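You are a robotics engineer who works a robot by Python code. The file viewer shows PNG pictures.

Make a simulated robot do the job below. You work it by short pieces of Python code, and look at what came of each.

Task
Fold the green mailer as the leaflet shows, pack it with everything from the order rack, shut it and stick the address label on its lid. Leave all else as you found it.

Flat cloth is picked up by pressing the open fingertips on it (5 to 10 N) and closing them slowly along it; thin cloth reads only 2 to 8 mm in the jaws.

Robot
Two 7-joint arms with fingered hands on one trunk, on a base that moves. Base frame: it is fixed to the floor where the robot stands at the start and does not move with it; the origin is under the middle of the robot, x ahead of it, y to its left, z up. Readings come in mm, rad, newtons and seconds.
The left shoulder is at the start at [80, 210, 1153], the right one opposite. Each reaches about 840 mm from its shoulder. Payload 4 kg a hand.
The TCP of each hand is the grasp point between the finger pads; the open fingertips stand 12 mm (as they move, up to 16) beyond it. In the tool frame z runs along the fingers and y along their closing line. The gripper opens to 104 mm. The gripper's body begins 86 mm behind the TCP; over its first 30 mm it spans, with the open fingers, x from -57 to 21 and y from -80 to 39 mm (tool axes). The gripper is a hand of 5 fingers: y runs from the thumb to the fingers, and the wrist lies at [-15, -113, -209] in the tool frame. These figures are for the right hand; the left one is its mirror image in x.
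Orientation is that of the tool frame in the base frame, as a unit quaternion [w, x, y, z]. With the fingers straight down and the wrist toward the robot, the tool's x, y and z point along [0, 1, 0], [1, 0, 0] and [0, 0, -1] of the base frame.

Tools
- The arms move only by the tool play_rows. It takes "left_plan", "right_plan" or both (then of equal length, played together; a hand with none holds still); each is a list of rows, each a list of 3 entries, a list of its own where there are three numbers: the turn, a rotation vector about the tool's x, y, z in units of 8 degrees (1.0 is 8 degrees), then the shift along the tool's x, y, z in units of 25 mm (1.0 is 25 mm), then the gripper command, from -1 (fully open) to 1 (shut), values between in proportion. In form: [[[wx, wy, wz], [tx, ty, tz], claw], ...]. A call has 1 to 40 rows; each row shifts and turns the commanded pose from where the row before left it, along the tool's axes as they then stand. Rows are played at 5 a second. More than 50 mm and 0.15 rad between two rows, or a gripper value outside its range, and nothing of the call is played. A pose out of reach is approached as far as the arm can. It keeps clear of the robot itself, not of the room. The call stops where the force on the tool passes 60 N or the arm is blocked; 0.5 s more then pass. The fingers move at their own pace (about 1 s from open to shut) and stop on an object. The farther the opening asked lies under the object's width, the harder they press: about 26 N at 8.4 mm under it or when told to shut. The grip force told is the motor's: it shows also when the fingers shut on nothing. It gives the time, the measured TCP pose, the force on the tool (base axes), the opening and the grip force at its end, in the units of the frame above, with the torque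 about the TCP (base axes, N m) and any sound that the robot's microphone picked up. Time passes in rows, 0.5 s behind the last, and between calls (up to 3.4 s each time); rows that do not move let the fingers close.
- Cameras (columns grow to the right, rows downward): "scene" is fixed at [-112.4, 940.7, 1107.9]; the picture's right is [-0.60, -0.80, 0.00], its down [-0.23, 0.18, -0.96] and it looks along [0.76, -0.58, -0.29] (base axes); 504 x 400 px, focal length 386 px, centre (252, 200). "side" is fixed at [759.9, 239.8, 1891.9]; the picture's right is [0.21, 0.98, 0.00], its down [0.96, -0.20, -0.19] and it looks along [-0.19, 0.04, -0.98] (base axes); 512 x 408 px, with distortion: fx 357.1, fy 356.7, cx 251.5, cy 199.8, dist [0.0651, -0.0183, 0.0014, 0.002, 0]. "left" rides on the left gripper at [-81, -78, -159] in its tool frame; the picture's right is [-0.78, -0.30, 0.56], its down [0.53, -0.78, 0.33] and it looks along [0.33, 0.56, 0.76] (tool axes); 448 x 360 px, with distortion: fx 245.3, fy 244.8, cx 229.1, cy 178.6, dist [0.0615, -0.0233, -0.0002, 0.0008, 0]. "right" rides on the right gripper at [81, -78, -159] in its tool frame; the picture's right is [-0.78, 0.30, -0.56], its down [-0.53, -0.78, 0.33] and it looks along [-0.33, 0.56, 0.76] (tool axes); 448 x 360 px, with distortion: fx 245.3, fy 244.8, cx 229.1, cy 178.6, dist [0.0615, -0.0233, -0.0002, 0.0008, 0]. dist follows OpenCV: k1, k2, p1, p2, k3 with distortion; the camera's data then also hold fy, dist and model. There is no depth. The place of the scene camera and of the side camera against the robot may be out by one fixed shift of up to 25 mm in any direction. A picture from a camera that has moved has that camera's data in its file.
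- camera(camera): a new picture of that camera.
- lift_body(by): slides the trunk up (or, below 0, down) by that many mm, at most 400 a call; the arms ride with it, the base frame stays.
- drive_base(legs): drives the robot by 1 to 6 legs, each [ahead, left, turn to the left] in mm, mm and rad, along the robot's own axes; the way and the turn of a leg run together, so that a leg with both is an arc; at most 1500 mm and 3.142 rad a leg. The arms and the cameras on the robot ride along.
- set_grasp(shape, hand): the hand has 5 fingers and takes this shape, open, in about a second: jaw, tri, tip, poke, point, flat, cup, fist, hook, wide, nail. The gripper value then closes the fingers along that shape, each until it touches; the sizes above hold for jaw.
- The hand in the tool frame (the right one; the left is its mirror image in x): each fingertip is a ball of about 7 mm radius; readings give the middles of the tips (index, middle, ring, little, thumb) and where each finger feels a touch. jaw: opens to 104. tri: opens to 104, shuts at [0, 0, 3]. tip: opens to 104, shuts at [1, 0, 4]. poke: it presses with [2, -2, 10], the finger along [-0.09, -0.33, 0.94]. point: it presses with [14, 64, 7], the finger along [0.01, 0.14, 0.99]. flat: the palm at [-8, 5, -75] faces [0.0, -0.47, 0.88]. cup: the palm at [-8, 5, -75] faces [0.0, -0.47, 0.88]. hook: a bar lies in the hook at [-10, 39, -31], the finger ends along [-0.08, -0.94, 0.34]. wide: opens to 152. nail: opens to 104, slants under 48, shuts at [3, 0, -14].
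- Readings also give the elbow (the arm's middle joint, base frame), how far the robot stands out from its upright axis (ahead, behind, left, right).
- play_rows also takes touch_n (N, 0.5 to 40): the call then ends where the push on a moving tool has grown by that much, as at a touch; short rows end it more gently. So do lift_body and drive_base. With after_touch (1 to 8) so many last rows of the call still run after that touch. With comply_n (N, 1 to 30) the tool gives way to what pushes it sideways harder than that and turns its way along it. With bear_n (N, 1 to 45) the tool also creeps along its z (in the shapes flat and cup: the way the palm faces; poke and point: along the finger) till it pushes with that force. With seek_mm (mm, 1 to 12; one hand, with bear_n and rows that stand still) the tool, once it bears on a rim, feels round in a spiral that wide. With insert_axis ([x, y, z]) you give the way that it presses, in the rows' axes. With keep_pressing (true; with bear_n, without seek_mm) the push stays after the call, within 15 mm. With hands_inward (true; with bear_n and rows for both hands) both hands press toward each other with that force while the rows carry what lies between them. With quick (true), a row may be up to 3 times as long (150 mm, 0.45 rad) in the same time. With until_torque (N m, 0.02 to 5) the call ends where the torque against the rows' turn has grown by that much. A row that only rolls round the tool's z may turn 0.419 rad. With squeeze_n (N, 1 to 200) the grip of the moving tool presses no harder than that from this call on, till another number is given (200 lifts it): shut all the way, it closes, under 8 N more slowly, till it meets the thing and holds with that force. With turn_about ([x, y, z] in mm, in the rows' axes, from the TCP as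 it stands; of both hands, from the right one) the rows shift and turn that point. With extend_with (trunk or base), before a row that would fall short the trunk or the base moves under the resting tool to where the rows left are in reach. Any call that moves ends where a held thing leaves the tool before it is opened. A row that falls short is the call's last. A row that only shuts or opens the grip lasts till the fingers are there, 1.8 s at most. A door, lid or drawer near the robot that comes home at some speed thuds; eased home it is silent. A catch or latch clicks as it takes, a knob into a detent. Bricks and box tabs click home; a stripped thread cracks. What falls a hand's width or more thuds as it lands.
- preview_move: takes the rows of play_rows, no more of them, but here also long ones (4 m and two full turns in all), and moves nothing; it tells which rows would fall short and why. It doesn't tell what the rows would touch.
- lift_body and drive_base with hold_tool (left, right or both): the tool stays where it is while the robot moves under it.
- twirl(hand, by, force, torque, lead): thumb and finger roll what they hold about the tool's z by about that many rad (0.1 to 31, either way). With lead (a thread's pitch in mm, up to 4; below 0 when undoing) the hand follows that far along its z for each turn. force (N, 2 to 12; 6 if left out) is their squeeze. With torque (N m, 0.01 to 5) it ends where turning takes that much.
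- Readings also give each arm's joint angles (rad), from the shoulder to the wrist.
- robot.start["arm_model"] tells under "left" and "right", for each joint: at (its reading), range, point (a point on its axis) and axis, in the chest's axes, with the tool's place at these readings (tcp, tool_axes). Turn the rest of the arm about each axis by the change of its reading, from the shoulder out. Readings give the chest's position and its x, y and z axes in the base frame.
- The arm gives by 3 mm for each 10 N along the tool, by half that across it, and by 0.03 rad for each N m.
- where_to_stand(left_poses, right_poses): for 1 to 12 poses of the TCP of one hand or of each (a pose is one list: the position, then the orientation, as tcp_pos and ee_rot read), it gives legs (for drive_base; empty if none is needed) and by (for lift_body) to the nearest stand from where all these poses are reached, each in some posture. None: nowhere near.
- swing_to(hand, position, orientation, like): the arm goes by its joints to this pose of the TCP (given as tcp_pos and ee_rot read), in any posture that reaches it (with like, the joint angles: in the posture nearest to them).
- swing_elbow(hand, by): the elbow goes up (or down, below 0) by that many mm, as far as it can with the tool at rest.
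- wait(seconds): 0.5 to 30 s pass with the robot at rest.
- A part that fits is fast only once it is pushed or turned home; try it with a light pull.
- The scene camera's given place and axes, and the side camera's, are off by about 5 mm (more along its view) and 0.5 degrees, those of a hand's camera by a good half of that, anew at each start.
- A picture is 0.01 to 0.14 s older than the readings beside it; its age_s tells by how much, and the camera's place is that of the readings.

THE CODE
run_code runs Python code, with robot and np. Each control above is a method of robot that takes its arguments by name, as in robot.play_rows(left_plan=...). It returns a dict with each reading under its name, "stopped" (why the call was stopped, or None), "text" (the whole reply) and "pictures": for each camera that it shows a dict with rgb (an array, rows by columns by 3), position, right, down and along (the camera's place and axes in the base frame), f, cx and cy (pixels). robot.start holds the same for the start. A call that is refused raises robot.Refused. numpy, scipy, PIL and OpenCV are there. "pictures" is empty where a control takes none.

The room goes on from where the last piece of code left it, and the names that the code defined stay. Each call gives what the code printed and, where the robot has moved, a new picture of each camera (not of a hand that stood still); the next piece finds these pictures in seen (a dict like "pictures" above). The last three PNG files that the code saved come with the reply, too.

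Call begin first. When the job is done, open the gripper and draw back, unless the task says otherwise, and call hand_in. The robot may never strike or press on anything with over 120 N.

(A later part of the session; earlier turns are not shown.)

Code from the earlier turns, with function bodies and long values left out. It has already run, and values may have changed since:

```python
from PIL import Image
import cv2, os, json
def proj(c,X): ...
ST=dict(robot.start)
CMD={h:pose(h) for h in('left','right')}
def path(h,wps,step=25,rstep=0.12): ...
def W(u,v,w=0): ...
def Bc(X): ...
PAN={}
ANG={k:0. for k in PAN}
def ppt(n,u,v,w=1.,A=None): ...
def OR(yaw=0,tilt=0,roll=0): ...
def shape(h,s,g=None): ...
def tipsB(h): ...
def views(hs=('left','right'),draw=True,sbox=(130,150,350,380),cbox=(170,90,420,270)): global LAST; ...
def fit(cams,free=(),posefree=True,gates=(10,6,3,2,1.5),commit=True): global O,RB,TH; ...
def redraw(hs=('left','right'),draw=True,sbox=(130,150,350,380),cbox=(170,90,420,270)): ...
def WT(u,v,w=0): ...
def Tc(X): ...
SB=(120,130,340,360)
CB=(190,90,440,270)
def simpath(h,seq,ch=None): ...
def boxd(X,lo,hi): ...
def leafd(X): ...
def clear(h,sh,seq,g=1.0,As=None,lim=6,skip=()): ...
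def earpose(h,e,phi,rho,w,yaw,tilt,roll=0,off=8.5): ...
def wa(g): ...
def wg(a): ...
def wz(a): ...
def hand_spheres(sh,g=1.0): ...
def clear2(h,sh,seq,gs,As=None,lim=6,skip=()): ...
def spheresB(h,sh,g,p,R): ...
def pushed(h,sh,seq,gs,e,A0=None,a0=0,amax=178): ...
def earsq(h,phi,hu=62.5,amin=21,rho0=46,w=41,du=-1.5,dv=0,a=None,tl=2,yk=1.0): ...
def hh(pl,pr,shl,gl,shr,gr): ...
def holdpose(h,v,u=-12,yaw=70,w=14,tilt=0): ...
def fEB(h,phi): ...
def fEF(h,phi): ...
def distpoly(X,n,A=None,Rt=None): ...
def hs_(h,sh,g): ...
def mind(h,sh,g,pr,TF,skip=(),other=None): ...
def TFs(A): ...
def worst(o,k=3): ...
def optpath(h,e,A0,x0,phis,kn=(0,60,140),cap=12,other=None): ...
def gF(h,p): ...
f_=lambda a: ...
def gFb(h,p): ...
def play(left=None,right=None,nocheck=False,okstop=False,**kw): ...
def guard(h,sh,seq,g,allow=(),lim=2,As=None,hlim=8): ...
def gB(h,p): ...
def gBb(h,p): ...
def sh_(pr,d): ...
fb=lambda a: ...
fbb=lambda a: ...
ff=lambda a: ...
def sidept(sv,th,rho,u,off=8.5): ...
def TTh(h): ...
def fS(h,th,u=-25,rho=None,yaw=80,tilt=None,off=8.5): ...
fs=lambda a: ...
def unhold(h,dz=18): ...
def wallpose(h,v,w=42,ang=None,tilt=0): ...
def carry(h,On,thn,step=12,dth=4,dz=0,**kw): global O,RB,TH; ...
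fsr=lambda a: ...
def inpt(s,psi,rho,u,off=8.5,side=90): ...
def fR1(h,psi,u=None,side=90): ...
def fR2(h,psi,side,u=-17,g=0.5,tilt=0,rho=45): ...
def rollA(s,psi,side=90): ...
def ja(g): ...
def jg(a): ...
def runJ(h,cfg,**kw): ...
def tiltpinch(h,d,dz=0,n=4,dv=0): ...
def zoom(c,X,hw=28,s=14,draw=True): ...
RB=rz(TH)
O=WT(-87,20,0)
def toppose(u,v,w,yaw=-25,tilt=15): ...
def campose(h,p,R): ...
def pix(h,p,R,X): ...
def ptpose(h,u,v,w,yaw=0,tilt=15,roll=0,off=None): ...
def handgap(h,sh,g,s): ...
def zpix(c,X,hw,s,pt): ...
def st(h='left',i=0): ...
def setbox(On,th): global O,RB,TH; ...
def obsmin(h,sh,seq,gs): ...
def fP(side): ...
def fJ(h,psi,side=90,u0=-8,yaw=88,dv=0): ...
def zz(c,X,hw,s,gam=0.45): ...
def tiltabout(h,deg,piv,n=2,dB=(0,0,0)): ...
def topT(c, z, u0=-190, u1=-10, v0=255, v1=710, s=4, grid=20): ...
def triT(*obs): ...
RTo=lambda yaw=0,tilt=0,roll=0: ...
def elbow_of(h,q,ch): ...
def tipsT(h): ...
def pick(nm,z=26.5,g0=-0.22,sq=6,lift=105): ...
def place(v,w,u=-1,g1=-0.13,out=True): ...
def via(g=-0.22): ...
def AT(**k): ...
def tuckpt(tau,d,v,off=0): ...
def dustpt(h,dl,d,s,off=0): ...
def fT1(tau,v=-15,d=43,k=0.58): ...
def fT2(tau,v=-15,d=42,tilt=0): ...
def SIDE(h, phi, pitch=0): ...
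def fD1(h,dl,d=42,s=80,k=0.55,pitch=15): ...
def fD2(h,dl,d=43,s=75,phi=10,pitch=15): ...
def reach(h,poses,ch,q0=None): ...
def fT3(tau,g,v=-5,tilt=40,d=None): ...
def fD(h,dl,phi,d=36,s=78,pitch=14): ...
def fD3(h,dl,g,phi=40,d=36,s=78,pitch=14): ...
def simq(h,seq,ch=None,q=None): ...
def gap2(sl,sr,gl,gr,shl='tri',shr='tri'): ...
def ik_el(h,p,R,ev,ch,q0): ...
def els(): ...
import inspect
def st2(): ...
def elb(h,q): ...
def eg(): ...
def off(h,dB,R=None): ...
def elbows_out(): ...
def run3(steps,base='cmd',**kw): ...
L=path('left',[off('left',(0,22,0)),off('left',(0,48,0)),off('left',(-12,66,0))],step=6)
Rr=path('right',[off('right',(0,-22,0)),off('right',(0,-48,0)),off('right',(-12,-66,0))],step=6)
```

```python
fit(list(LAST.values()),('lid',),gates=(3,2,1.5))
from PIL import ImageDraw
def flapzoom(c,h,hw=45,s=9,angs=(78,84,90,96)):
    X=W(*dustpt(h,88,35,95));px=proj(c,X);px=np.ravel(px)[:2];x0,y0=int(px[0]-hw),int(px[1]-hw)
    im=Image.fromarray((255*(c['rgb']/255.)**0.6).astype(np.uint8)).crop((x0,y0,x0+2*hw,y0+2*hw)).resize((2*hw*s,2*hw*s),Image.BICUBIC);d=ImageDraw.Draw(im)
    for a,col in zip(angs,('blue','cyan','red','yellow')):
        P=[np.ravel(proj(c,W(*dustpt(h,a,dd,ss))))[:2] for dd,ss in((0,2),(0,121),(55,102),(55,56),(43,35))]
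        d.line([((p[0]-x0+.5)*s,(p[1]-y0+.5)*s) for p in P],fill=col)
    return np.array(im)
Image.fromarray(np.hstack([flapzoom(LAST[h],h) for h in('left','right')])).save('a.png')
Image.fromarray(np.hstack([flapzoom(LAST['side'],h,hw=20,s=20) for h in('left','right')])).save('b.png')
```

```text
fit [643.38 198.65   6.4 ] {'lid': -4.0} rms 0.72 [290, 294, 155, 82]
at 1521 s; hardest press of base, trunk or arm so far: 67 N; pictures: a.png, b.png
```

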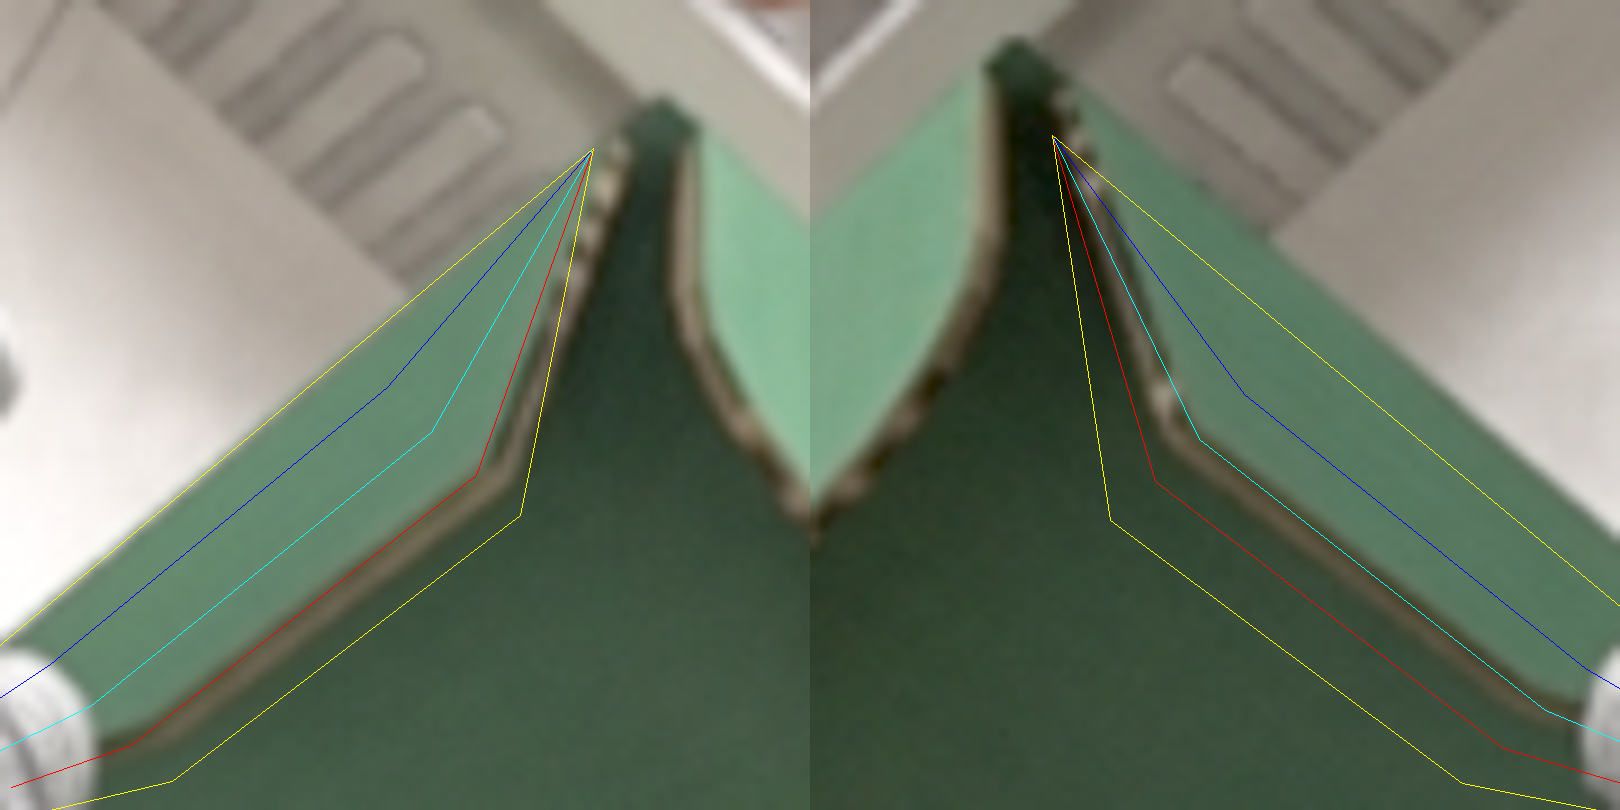

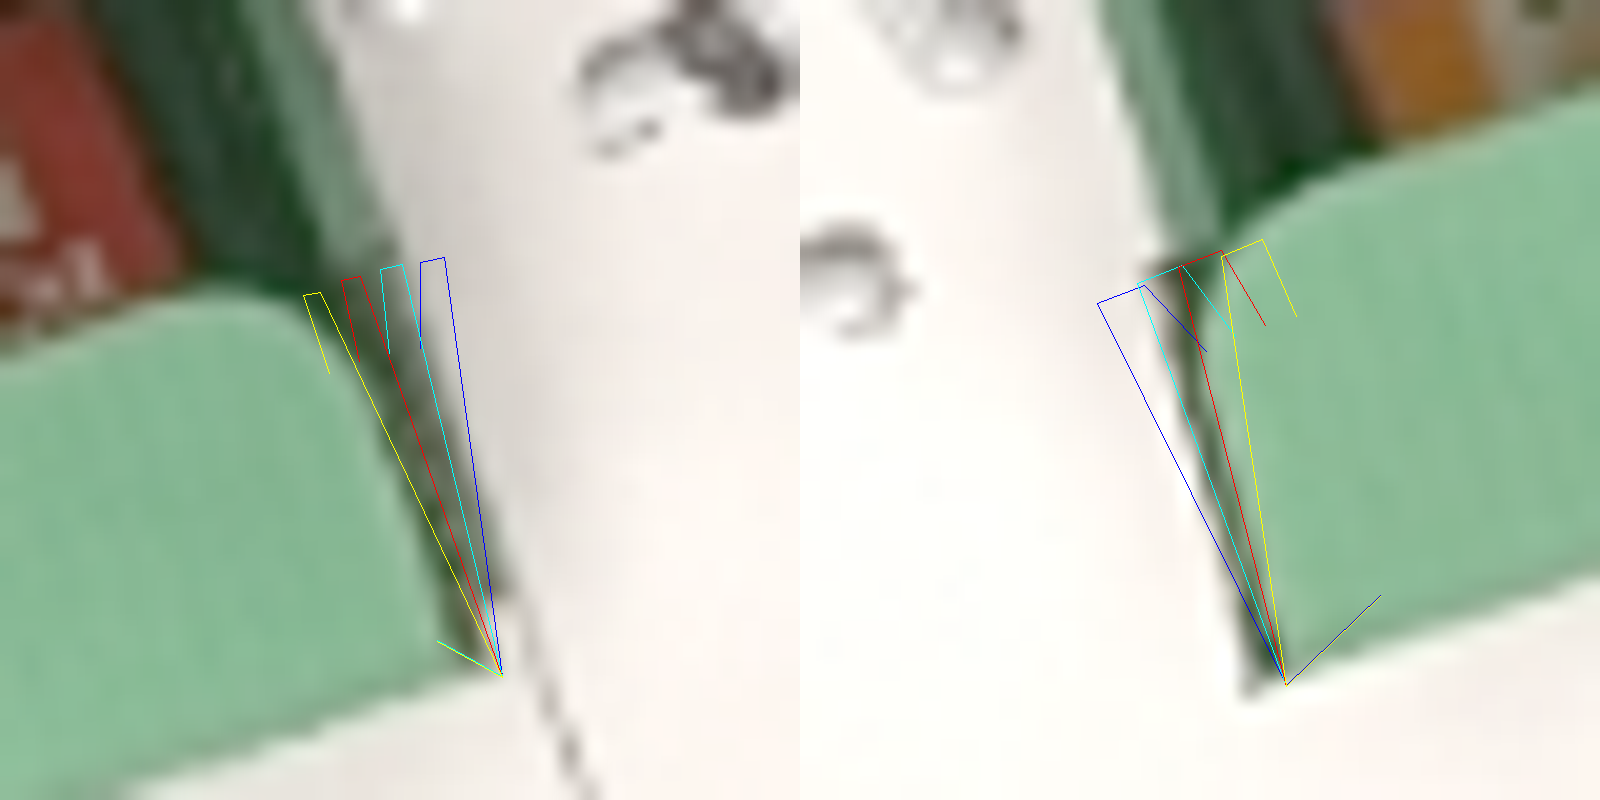

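```python
ANG.update(dustL=91,dustR=91)
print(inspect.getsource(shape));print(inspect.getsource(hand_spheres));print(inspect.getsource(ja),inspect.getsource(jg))
def lidpt(al,s,v=0,off_=0): return ppt('lid',129.7+s,v,1.4+off_,AT(lid=al))
GL=-0.6
def fL(al,s,gap=0,v=0,tilt=0,h='right'):
    R=OR(0,tilt);x=-2.5 if h=='right' else 2.5
    return (W(*lidpt(al,s,v,-8.5-gap))-R@[x,ja(GL),3.6],R)
for al in(-4,30,60,90,92.5): print(al,lidpt(al,128).round(1),lidpt(al,0).round(1),Bc(fL(al,115)[0]).round(1))
pl_=off('left',(-25,30,0));print(obsmin('left','tri',[pl_],[0.6]))
p1=off('right',(-10,-50,20));p2=(W(-10,-150,260),OR(-20,15,-30));p3=(fL(-4,116,gap=14)[0]+[0,0,45],OR(0,0))
for p2 in [(W(-10,-150,260),OR(20,15,0))]:
    seq=path('right',[p1,p2,p3]);print(len(seq),simpath('right',seq),elb('right',simpath('right',seq)[3]));print(clear2('right','jaw',seq,[GL]*len(seq),lim=25),obsmin('right','jaw',seq,[GL]*len(seq)))
print(ST['trunk travel left (down, up)'])
```

```text
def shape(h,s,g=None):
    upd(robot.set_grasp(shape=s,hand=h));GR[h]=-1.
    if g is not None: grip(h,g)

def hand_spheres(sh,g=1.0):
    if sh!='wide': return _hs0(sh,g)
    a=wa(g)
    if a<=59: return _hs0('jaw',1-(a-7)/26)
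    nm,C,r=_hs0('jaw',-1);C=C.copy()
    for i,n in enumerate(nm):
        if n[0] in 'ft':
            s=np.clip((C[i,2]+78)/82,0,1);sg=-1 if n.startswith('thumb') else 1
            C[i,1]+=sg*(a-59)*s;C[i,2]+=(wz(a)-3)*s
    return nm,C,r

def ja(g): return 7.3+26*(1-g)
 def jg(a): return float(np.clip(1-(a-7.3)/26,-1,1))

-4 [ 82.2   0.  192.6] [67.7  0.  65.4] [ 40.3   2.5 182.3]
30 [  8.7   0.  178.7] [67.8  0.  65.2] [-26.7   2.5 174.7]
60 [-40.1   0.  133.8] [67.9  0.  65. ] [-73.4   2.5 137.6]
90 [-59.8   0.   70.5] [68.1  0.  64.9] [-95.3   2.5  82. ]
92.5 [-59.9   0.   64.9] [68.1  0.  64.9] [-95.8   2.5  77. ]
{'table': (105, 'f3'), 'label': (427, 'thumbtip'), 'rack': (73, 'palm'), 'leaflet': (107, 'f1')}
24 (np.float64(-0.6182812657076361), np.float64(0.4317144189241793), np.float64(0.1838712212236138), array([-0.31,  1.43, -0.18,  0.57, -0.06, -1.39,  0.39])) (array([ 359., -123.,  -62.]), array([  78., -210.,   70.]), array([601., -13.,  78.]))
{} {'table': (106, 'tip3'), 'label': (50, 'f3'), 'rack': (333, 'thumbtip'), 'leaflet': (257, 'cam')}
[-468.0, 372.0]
at 1521 s; hardest press of base, trunk or arm so far: 67 N; pictures: none, as the robot has not moved
```

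```python
r=play(left=path('left',[pl_],step=12),right=path('right',[p1],step=14),quiet=True,squeeze_n=200)
shape('right','jaw',GL)
p3=(fL(-4,116,gap=14,tilt=5)[0]+[0,0,40],OR(0,5))
seq=path('right',[(W(-10,-150,260),OR(20,15,0)),p3]);guard('right','jaw',seq,GL,lim=10)
r=play(right=seq);st2();eg()
views(sbox=SB,cbox=CB)
```

```text
clear right {}
  hands (154.1, 'thumbtip', 'thumbtip', 20)
t=1530.0 stop=None
 right p=[695.3, 208.8, 954.0] F=[-0.7, -0.8, 0.0] T=[-0.02, 0.0, 0.03] w=85.3 ff=0.1
  right joints allow a turn about the tool's z of: [0.698, -1.047]
  hardest press of base, trunk or arm so far: 67 N
  stops so far: 6, the hardest at 64 N
  err right [-1.64  1.63  2.18] [-0.02 -0.11 -0.31]
left [-31.7 162.9 142.5] [[-15.9, 170.7, 150.5], [-19.0, 173.7, 132.7], [-42.4, 148.5, 141.5]] F [-0.4  0.7 -0.2] None
right [ 52.7   4.3 219.6] [[101.9, 9.7, 220.1], [100.9, -7.2, 220.0], [3.2, 4.8, 211.8]] F [-0.8 -0.7  0. ] None
elbows [[127.0, 189.0, -296.0], [348.0, -127.0, -95.0]] j6 -0.595 -1.389
 elbow gap 435.0
at 1530 s; hardest press of base, trunk or arm so far: 67 N; pictures: scene, right, left, side, a.png, b.png
```

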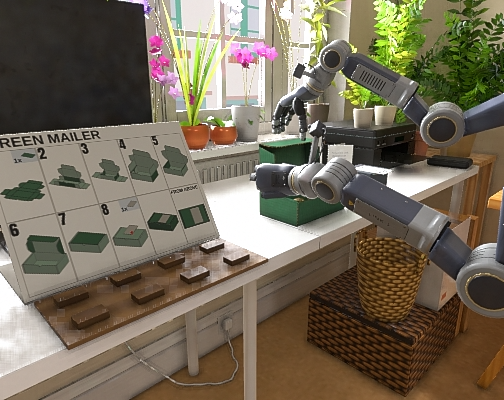

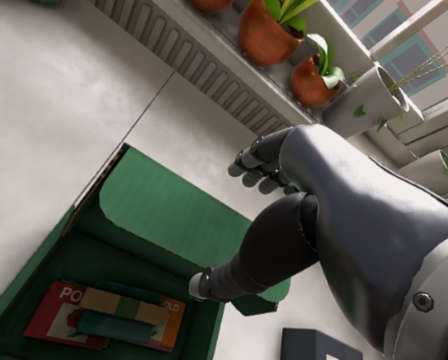

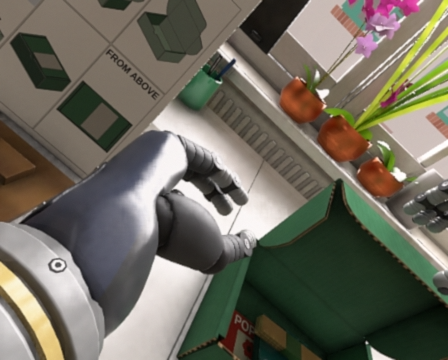

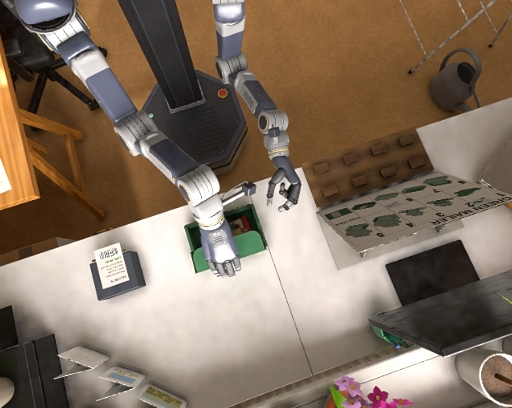

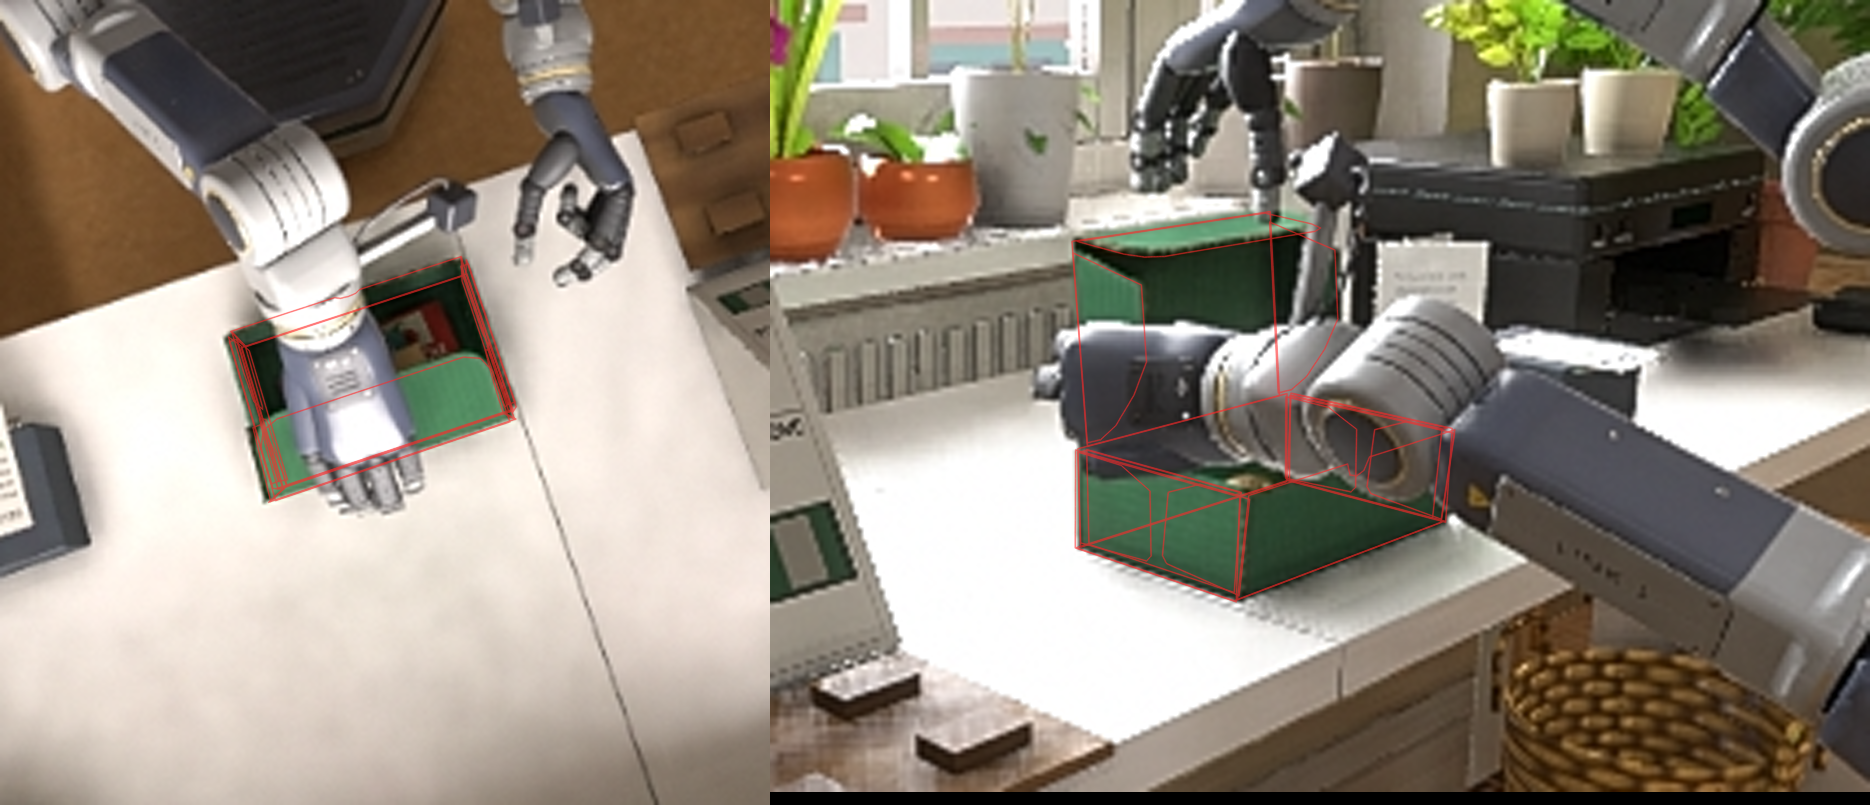

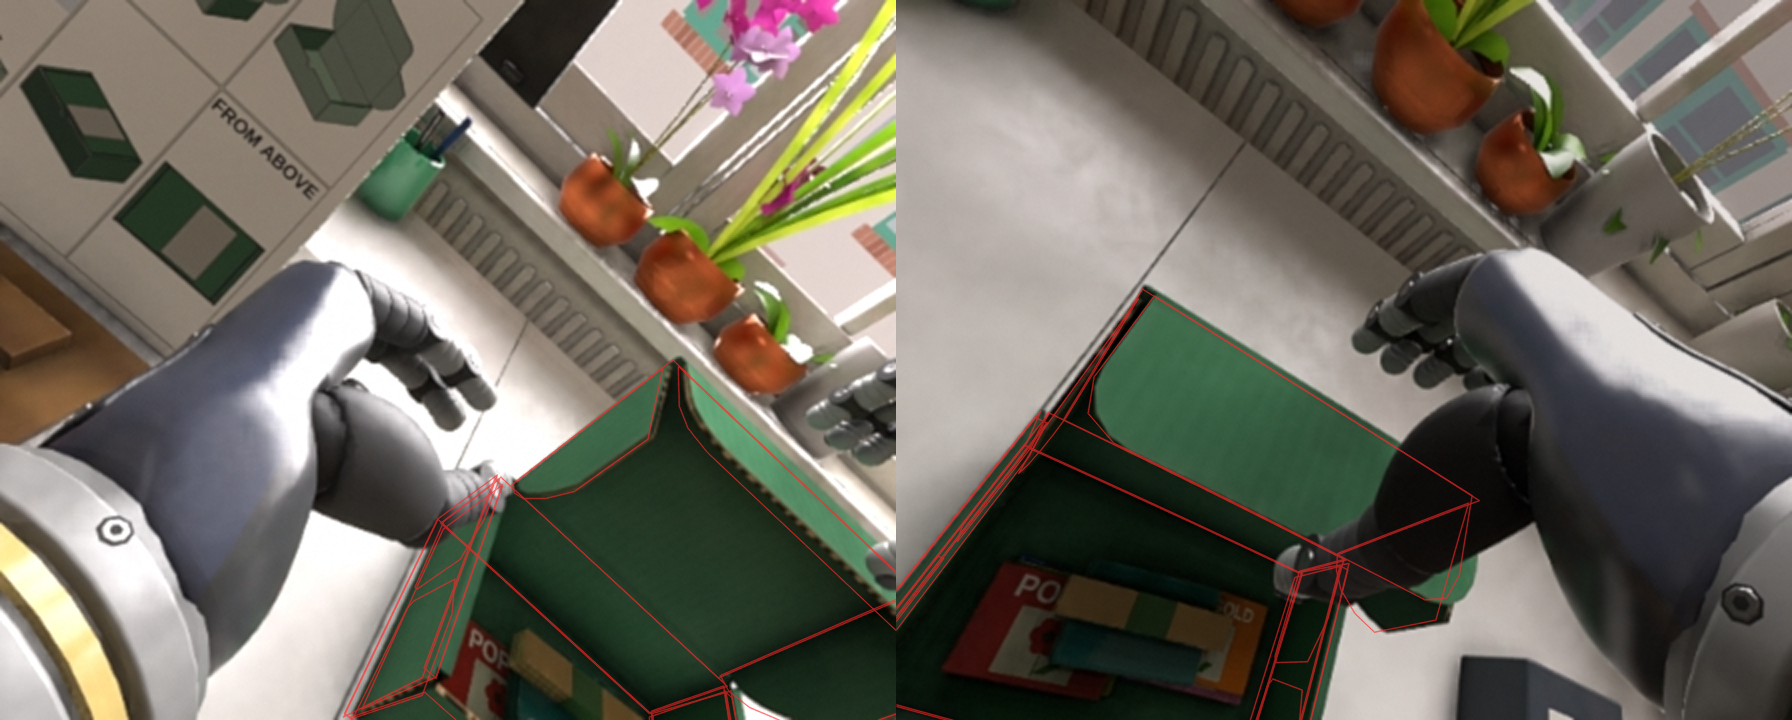

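```python
def topB(c,w,u0=-90,u1=90,v0=-125,v1=125,s=4,gam=0.5,grid=True):
    us=np.arange(u1,u0,-1/s);vs=np.arange(v1,v0,-1/s);U,V=np.meshgrid(us,vs,indexing='ij')
    X=O+np.stack([U,V,np.full_like(U,w)],-1).reshape(-1,3)@RB.T;p=proj(c,X).astype(np.float32).reshape(*U.shape,2)
    im=cv2.remap(c['rgb'],p[...,0],p[...,1],cv2.INTER_CUBIC);im=(255*(im/255.)**gam).astype(np.uint8).copy()
    if grid:
        P=lambda u,v:(int((v1-v)*s),int((u1-u)*s))
        cv2.rectangle(im,P(64,99),P(-64,-99),(255,0,0),1)
        for u in range(-80,81,20): cv2.putText(im,str(u),(0,P(u,0)[1]+4),0,0.4,(255,255,0));cv2.line(im,P(u,v1-8),P(u,v1-11),(255,255,0))
        for v in range(-120,121,20): cv2.putText(im,str(v),(P(0,v)[0]-8,10),0,0.4,(255,255,0));cv2.line(im,P(u1-4,v),P(u1-7,v),(255,255,0))
    return im
Image.fromarray(np.hstack([topB(LAST['right'],20,gam=0.4),topB(LAST['side'],20,gam=0.5)])).save('a.png')
```

```text
at 1530 s; hardest press of base, trunk or arm so far: 67 N; pictures: a.png
```

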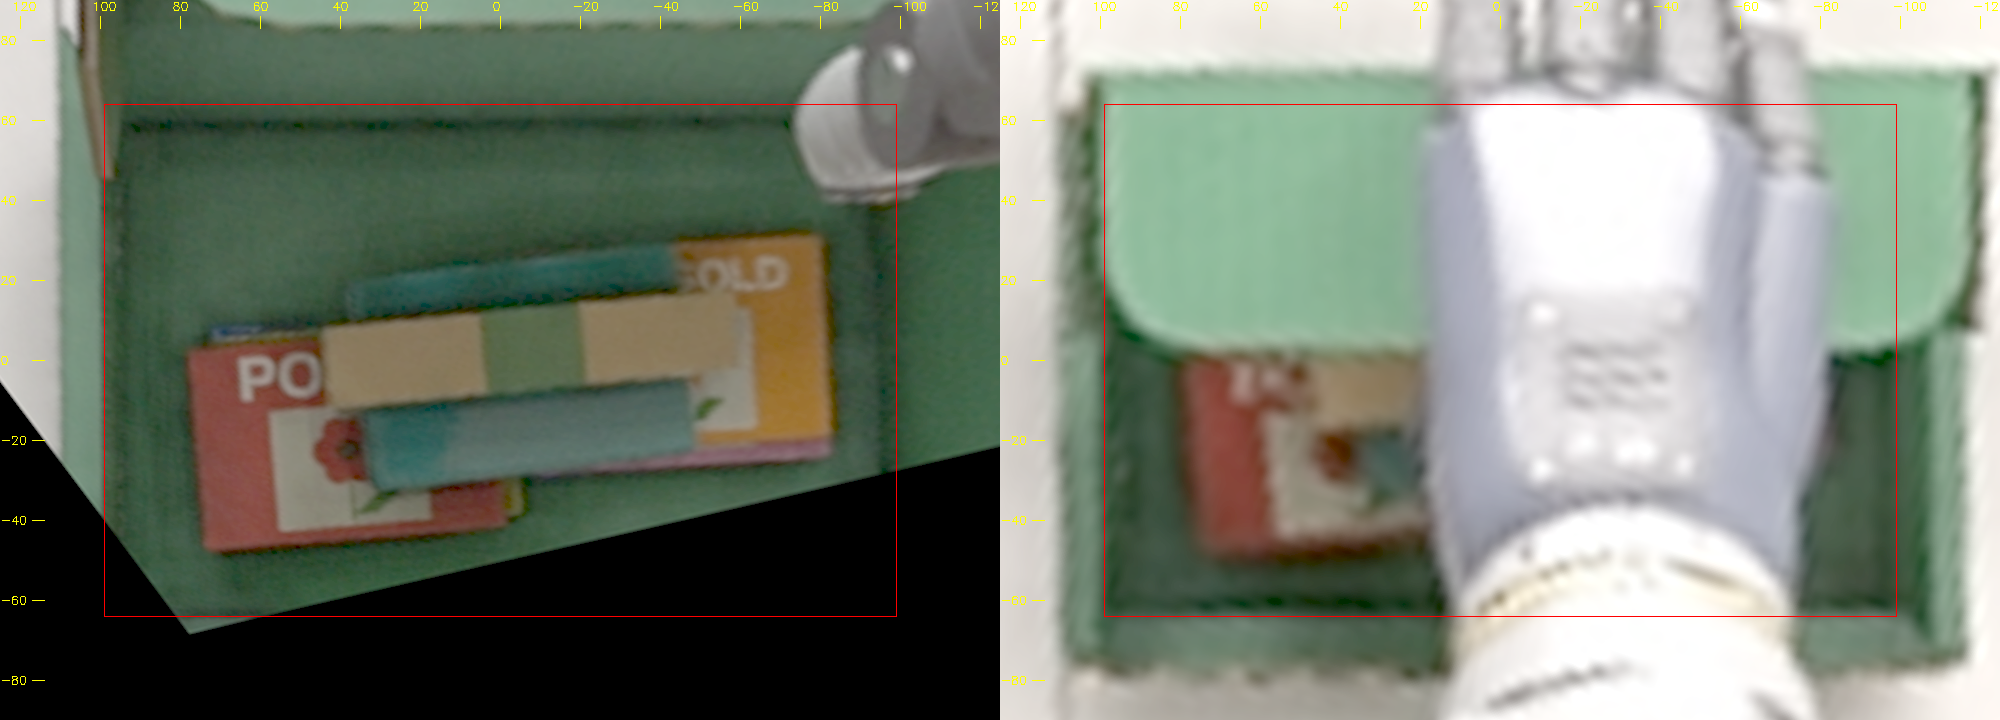

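```python
print(PAN['tuck'],PAN['front'],PAN['back'],PAN['lid'])
def tuckzoom(c,X,hw,s,angs=(90,95,100,105),gam=0.6):
    px=proj(c,X)[0];x0,y0=int(px[0]-hw),int(px[1]-hw)
    im=Image.fromarray((255*(c['rgb']/255.)**gam).astype(np.uint8)).crop((x0,y0,x0+2*hw,y0+2*hw)).resize((2*hw*s,2*hw*s),Image.BICUBIC);d=ImageDraw.Draw(im)
    for a,col in zip(angs,('blue','cyan','red','yellow')):
        P=[proj(c,W(*ppt('tuck',x,y,1.4,AT(tuck=a))))[0] for x,y in PAN['tuck'][3]];P.append(P[0])
        d.line([((p[0]-x0+.5)*s,(p[1]-y0+.5)*s) for p in P],fill=col)
    return np.array(im)
Image.fromarray(np.hstack([tuckzoom(LAST['left'],W(*tuckpt(98,35,50)),64,7),tuckzoom(LAST['scene'],W(*tuckpt(98,30,0)),32,14)])).save('a.png')
```

```text
('lid', (257.7, 0), (1, 0), [(257.7, -90.3), (297.7, -90.3), (309.7, -85), (314.7, -73), (314.7, 73), (309.7, 85), (297.7, 90.3), (257.7, 90.3)]) ('floor', (-65.3, 0), (-1, 0), [(-65.3, -103.6), (-130.3, -103.6), (-130.3, -11), (-122.3, -7), (-120.3, 0), (-122.3, 7), (-130.3, 11), (-130.3, 103.6), (-65.3, 103.6)]) ('floor', (65.3, 0), (1, 0), [(65.3, -103.6), (129.7, -103.6), (129.7, 103.6), (65.3, 103.6)]) ('back', (129.7, 0), (1, 0), [(129.7, -95.2), (257.7, -95.2), (257.7, 95.2), (129.7, 95.2)])
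at 1530 s; hardest press of base, trunk or arm so far: 67 N; pictures: a.png
```

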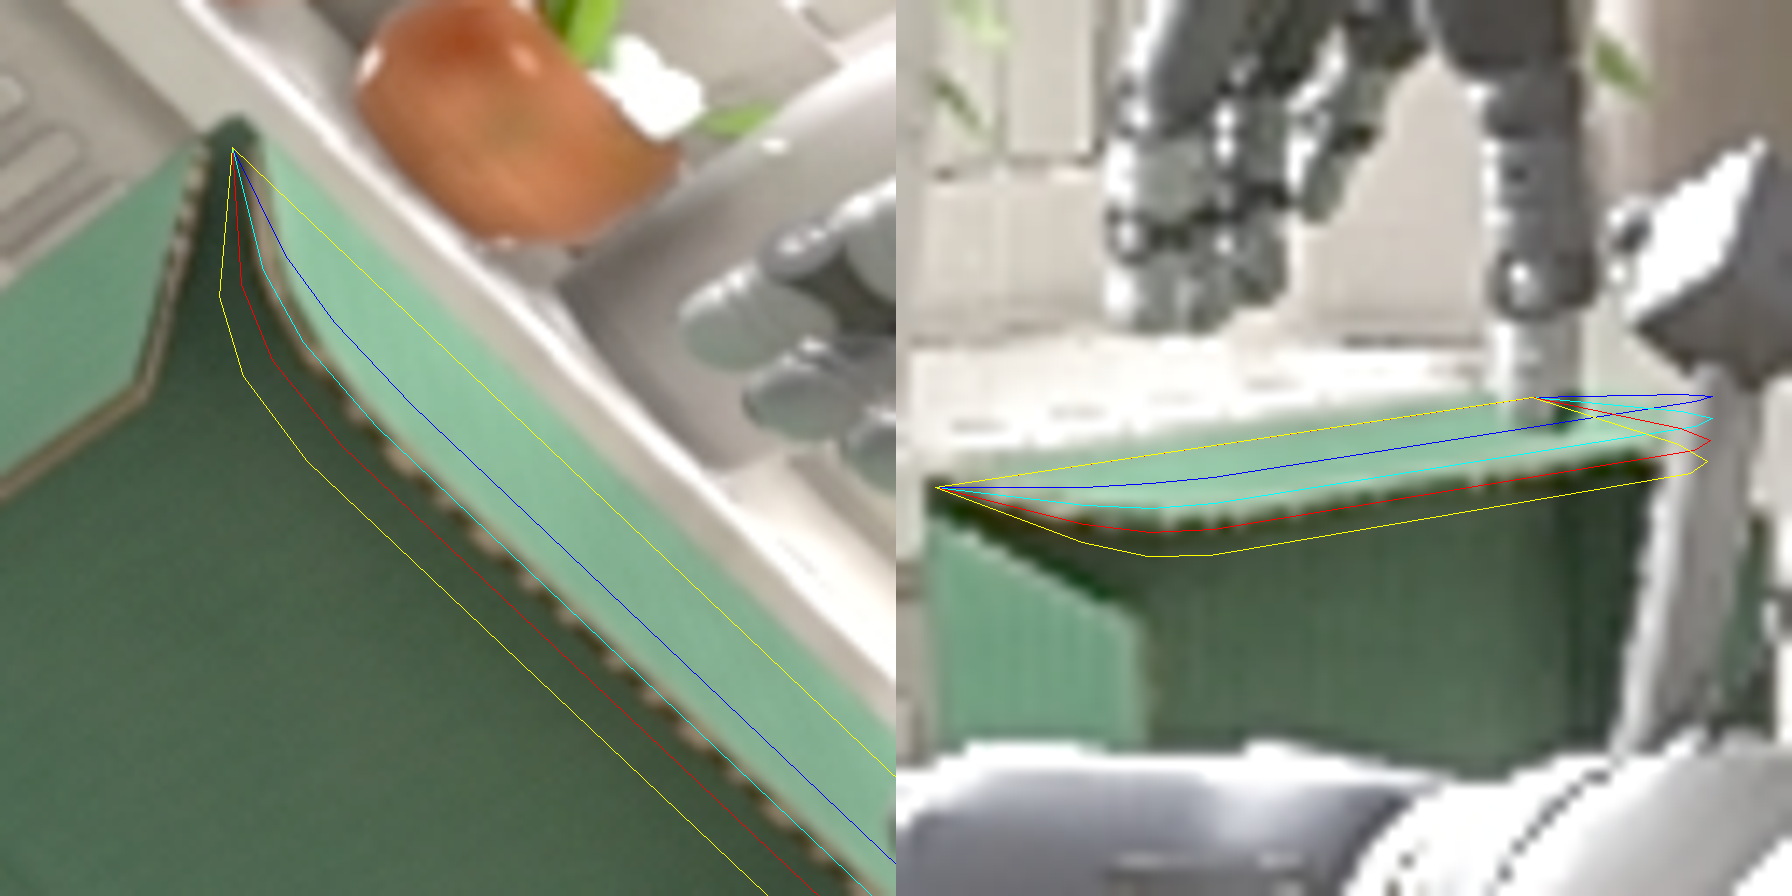

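```python
ANG['tuck']=100
seq=path('right',[fL(-4,119,gap=12,tilt=5)],step=10)+[fL(-4,119,gap=g_,tilt=5) for g_ in(8,4,0)]
guard('right','jaw',seq,GL,lim=-3)
r=play(right=seq,quiet=True);st2()
als=list(range(-1,42,3));ss=np.interp(als,[-4,41],[119,100])
seq=[fL(a,s,tilt=5) for a,s in zip(als,ss)]
guard('right','jaw',seq,GL,lim=-4,As=[AT(lid=a) for a in als])
r=play(right=seq,quiet=True,base='cmd');st2();ANG['lid']=41
views(sbox=SB,cbox=CB)
```

```text
clear right {('tip0', 'lid'): (-0.0, 6), ('tip1', 'lid'): (-0.0, 6), ('tip2', 'lid'): (-0.8, 6), ('tip3', 'lid'): (0.3, 6), ('tip0', 'tuck'): (0.9, 6), ('tip1', 'tuck'): (0.9, 6), ('tip2', 'tuck'): (0.8, 6), ('tip3', 'tuck'): (0.2, 6), ('f0', 'lid'): (3.5, 6), ('f1', 'lid'): (3.5, 6), ('f0', 'tuck'): (3.7, 6), ('f1', 'tuck'): (3.7, 6)}
  hands (139.6, 'thumb', 'thumbtip', 6)
left [-31.8 162.9 142.5] [[-16.0, 170.6, 150.5], [-19.1, 173.7, 132.7], [-42.5, 148.6, 141.5]] F [ 0.7 -0.2 -0.5] None
right [ 40.6   1.9 181.8] [[89.7, 8.0, 182.3], [88.9, -8.9, 182.3], [-8.9, 1.8, 173.9]] F [-0.1  0.9  0.4] None
clear right {('f0', 'lid'): (3.1, 1), ('tip0', 'lid'): (-0.4, 12), ('f1', 'lid'): (3.1, 1), ('tip1', 'lid'): (-0.4, 12), ('f2', 'lid'): (5.2, 2), ('tip2', 'lid'): (-0.7, 0), ('tip3', 'lid'): (-0.4, 1), ('f0', 'tuck'): (3.5, 0), ('tip0', 'tuck'): (1.2, 0), ('f1', 'tuck'): (3.5, 0), ('tip1', 'tuck'): (1.2, 0), ('f2', 'tuck'): (5.6, 1), ('tip2', 'tuck'): (1.1, 0), ('tip3', 'tuck'): (0.0, 0)}
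  hands (87.4, 'cam', 'cam', 14)
left [-31.8 162.9 142.5] [[-16.0, 170.7, 150.5], [-19.1, 173.7, 132.7], [-42.5, 148.5, 141.5]] F [-0.2  1.2  0.3] None
right [-36.5   2.5 148.7] [[10.9, 8.5, 149.0], [12.5, -8.1, 149.2], [-86.0, 2.3, 140.8]] F [ 1.3 -0.   1.7] [None, None, None, [-45.4, 31.6, -38.8], None]
at 1535 s; hardest press of base, trunk or arm so far: 67 N; pictures: scene, right, side, a.png, b.png
```

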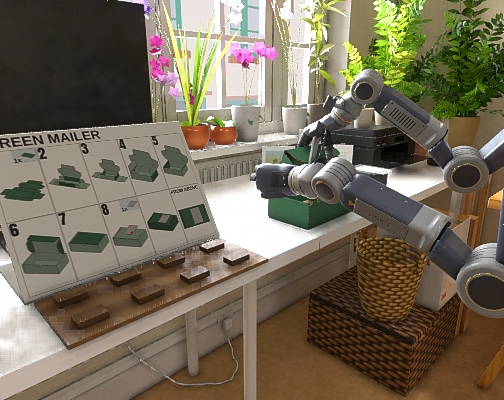

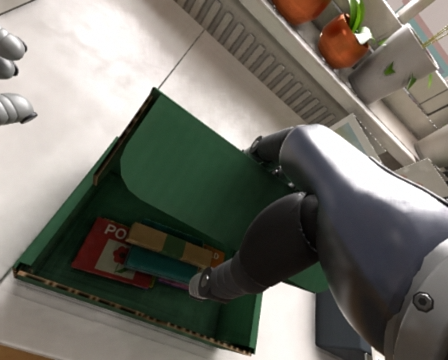

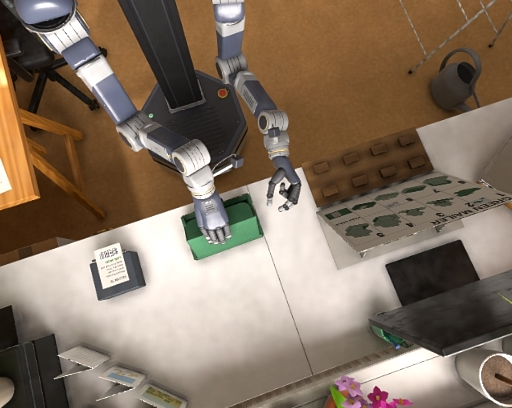

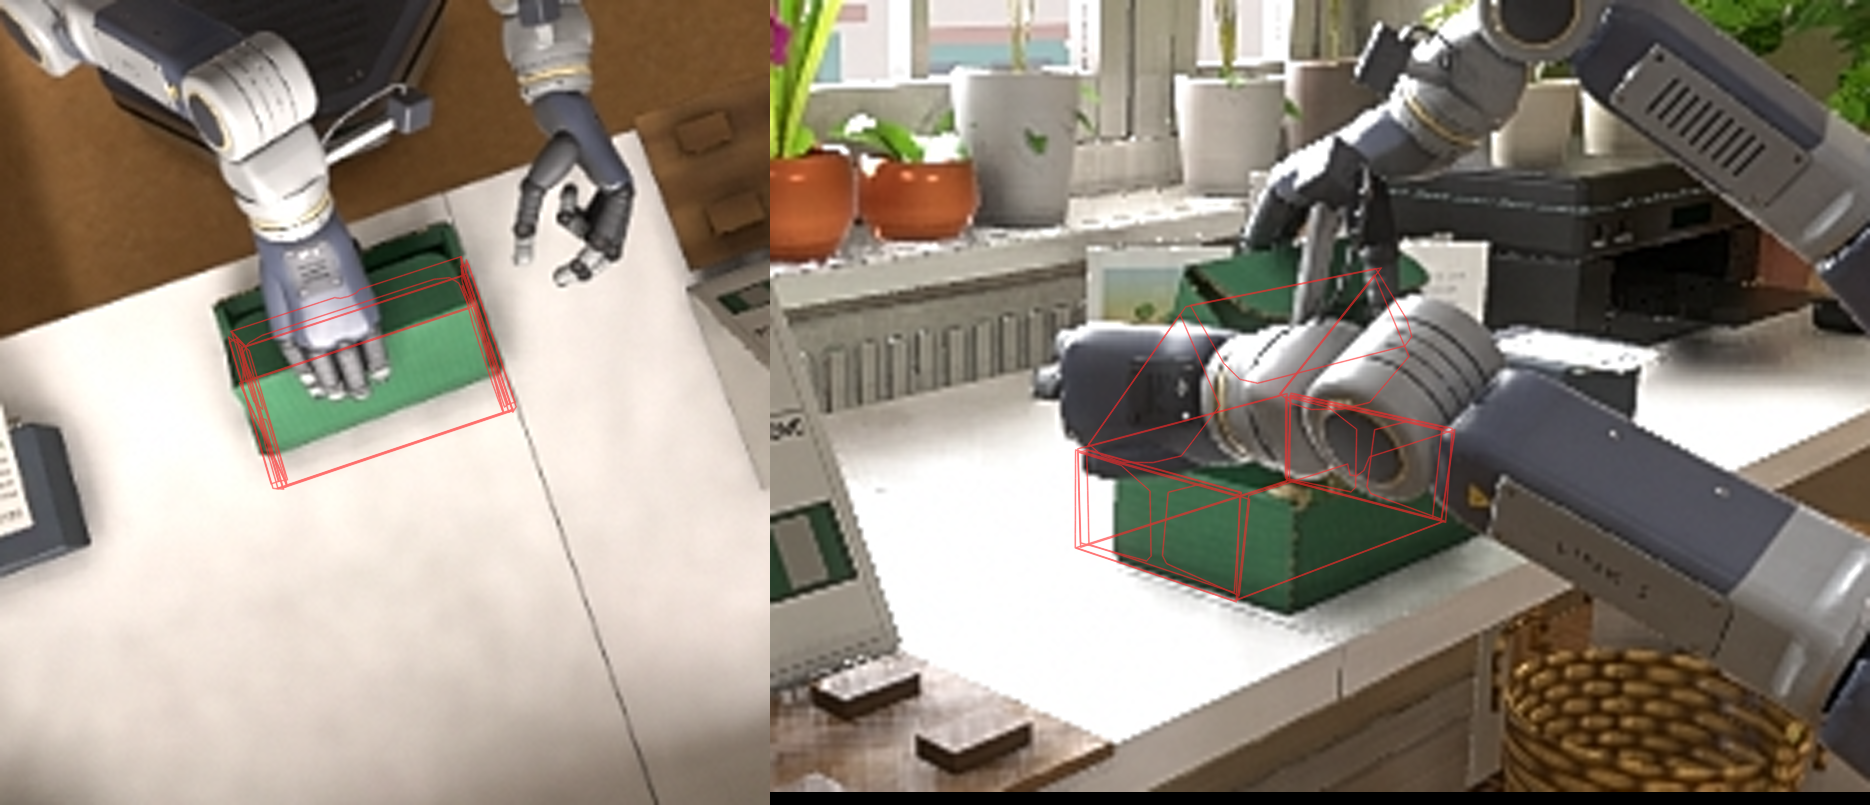

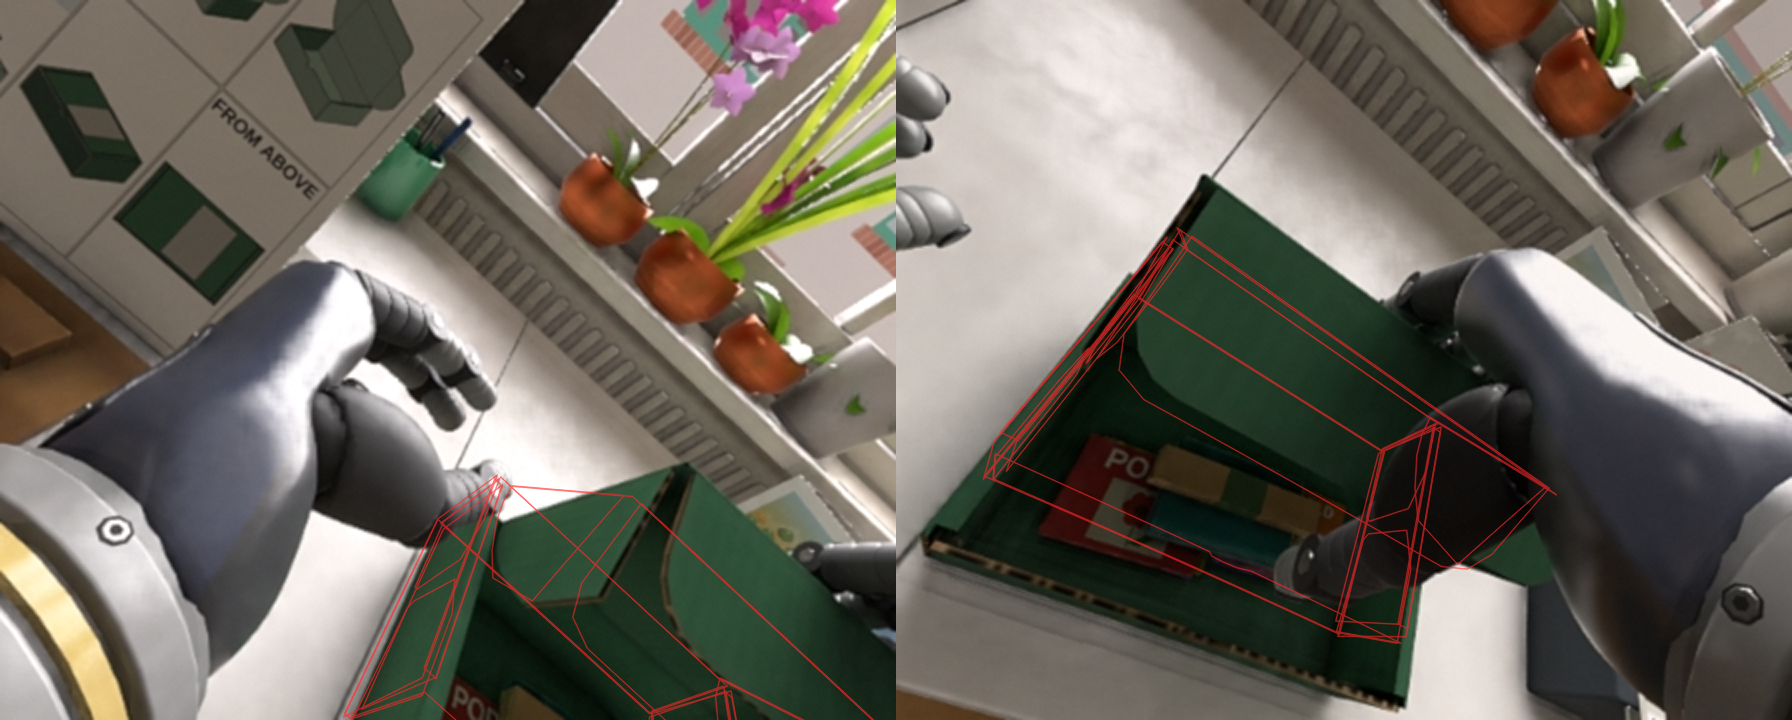

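```python
setbox(WT(-61,-25,0),6.5);ANG['lid']=25
fit([LAST['side'],LAST['scene']],('lid',),gates=(8,6,4,3,2,1.5))
fit(list(LAST.values()),('lid',),gates=(5,4,3,2,1.5));redraw(('left','right'),sbox=SB,cbox=CB);print(Tc(O));st2();print(ST['right_fingertips']);print(tipsB('right').round(1),lidpt(ANG['lid'],128))
```

```text
fit [612.09 194.27   7.92] {'lid': 20.6} rms 0.67 [300, 254]
fit [609.45 195.29   7.93] {'lid': 20.2} rms 0.61 [260, 255, 174, 418]
[-62.73 -23.04   0.  ]
left [  6.6 162.4 142.5] [[22.6, 169.7, 150.5], [19.6, 172.8, 132.7], [-4.4, 148.3, 141.5]] F [-0.1  1.2  0.3] None
right [ -2.4   2.2 148.7] [[45.2, 6.8, 149.0], [46.4, -9.8, 149.2], [-51.8, 3.3, 140.8]] F [ 1.3 -0.1  1.7] [None, None, None, [-45.4, 31.6, -38.8], None]
[[5.6, 47.3, 4.0], [-11.0, 48.8, 4.0], [-28.3, 48.9, 0.1], [-43.6, 48.5, -15.4], [0.2, -50.0, 3.4]]
[[ 45.2   6.8 149. ]
 [ 46.4  -9.8 149.2]
 [ 45.8 -27.1 153.2]
 [ 43.7 -42.2 168.6]
 [-51.8   3.3 140.8]] [ 28.79   0.   187.15]
at 1535 s; hardest press of base, trunk or arm so far: 67 N; pictures: a.png, b.png
```

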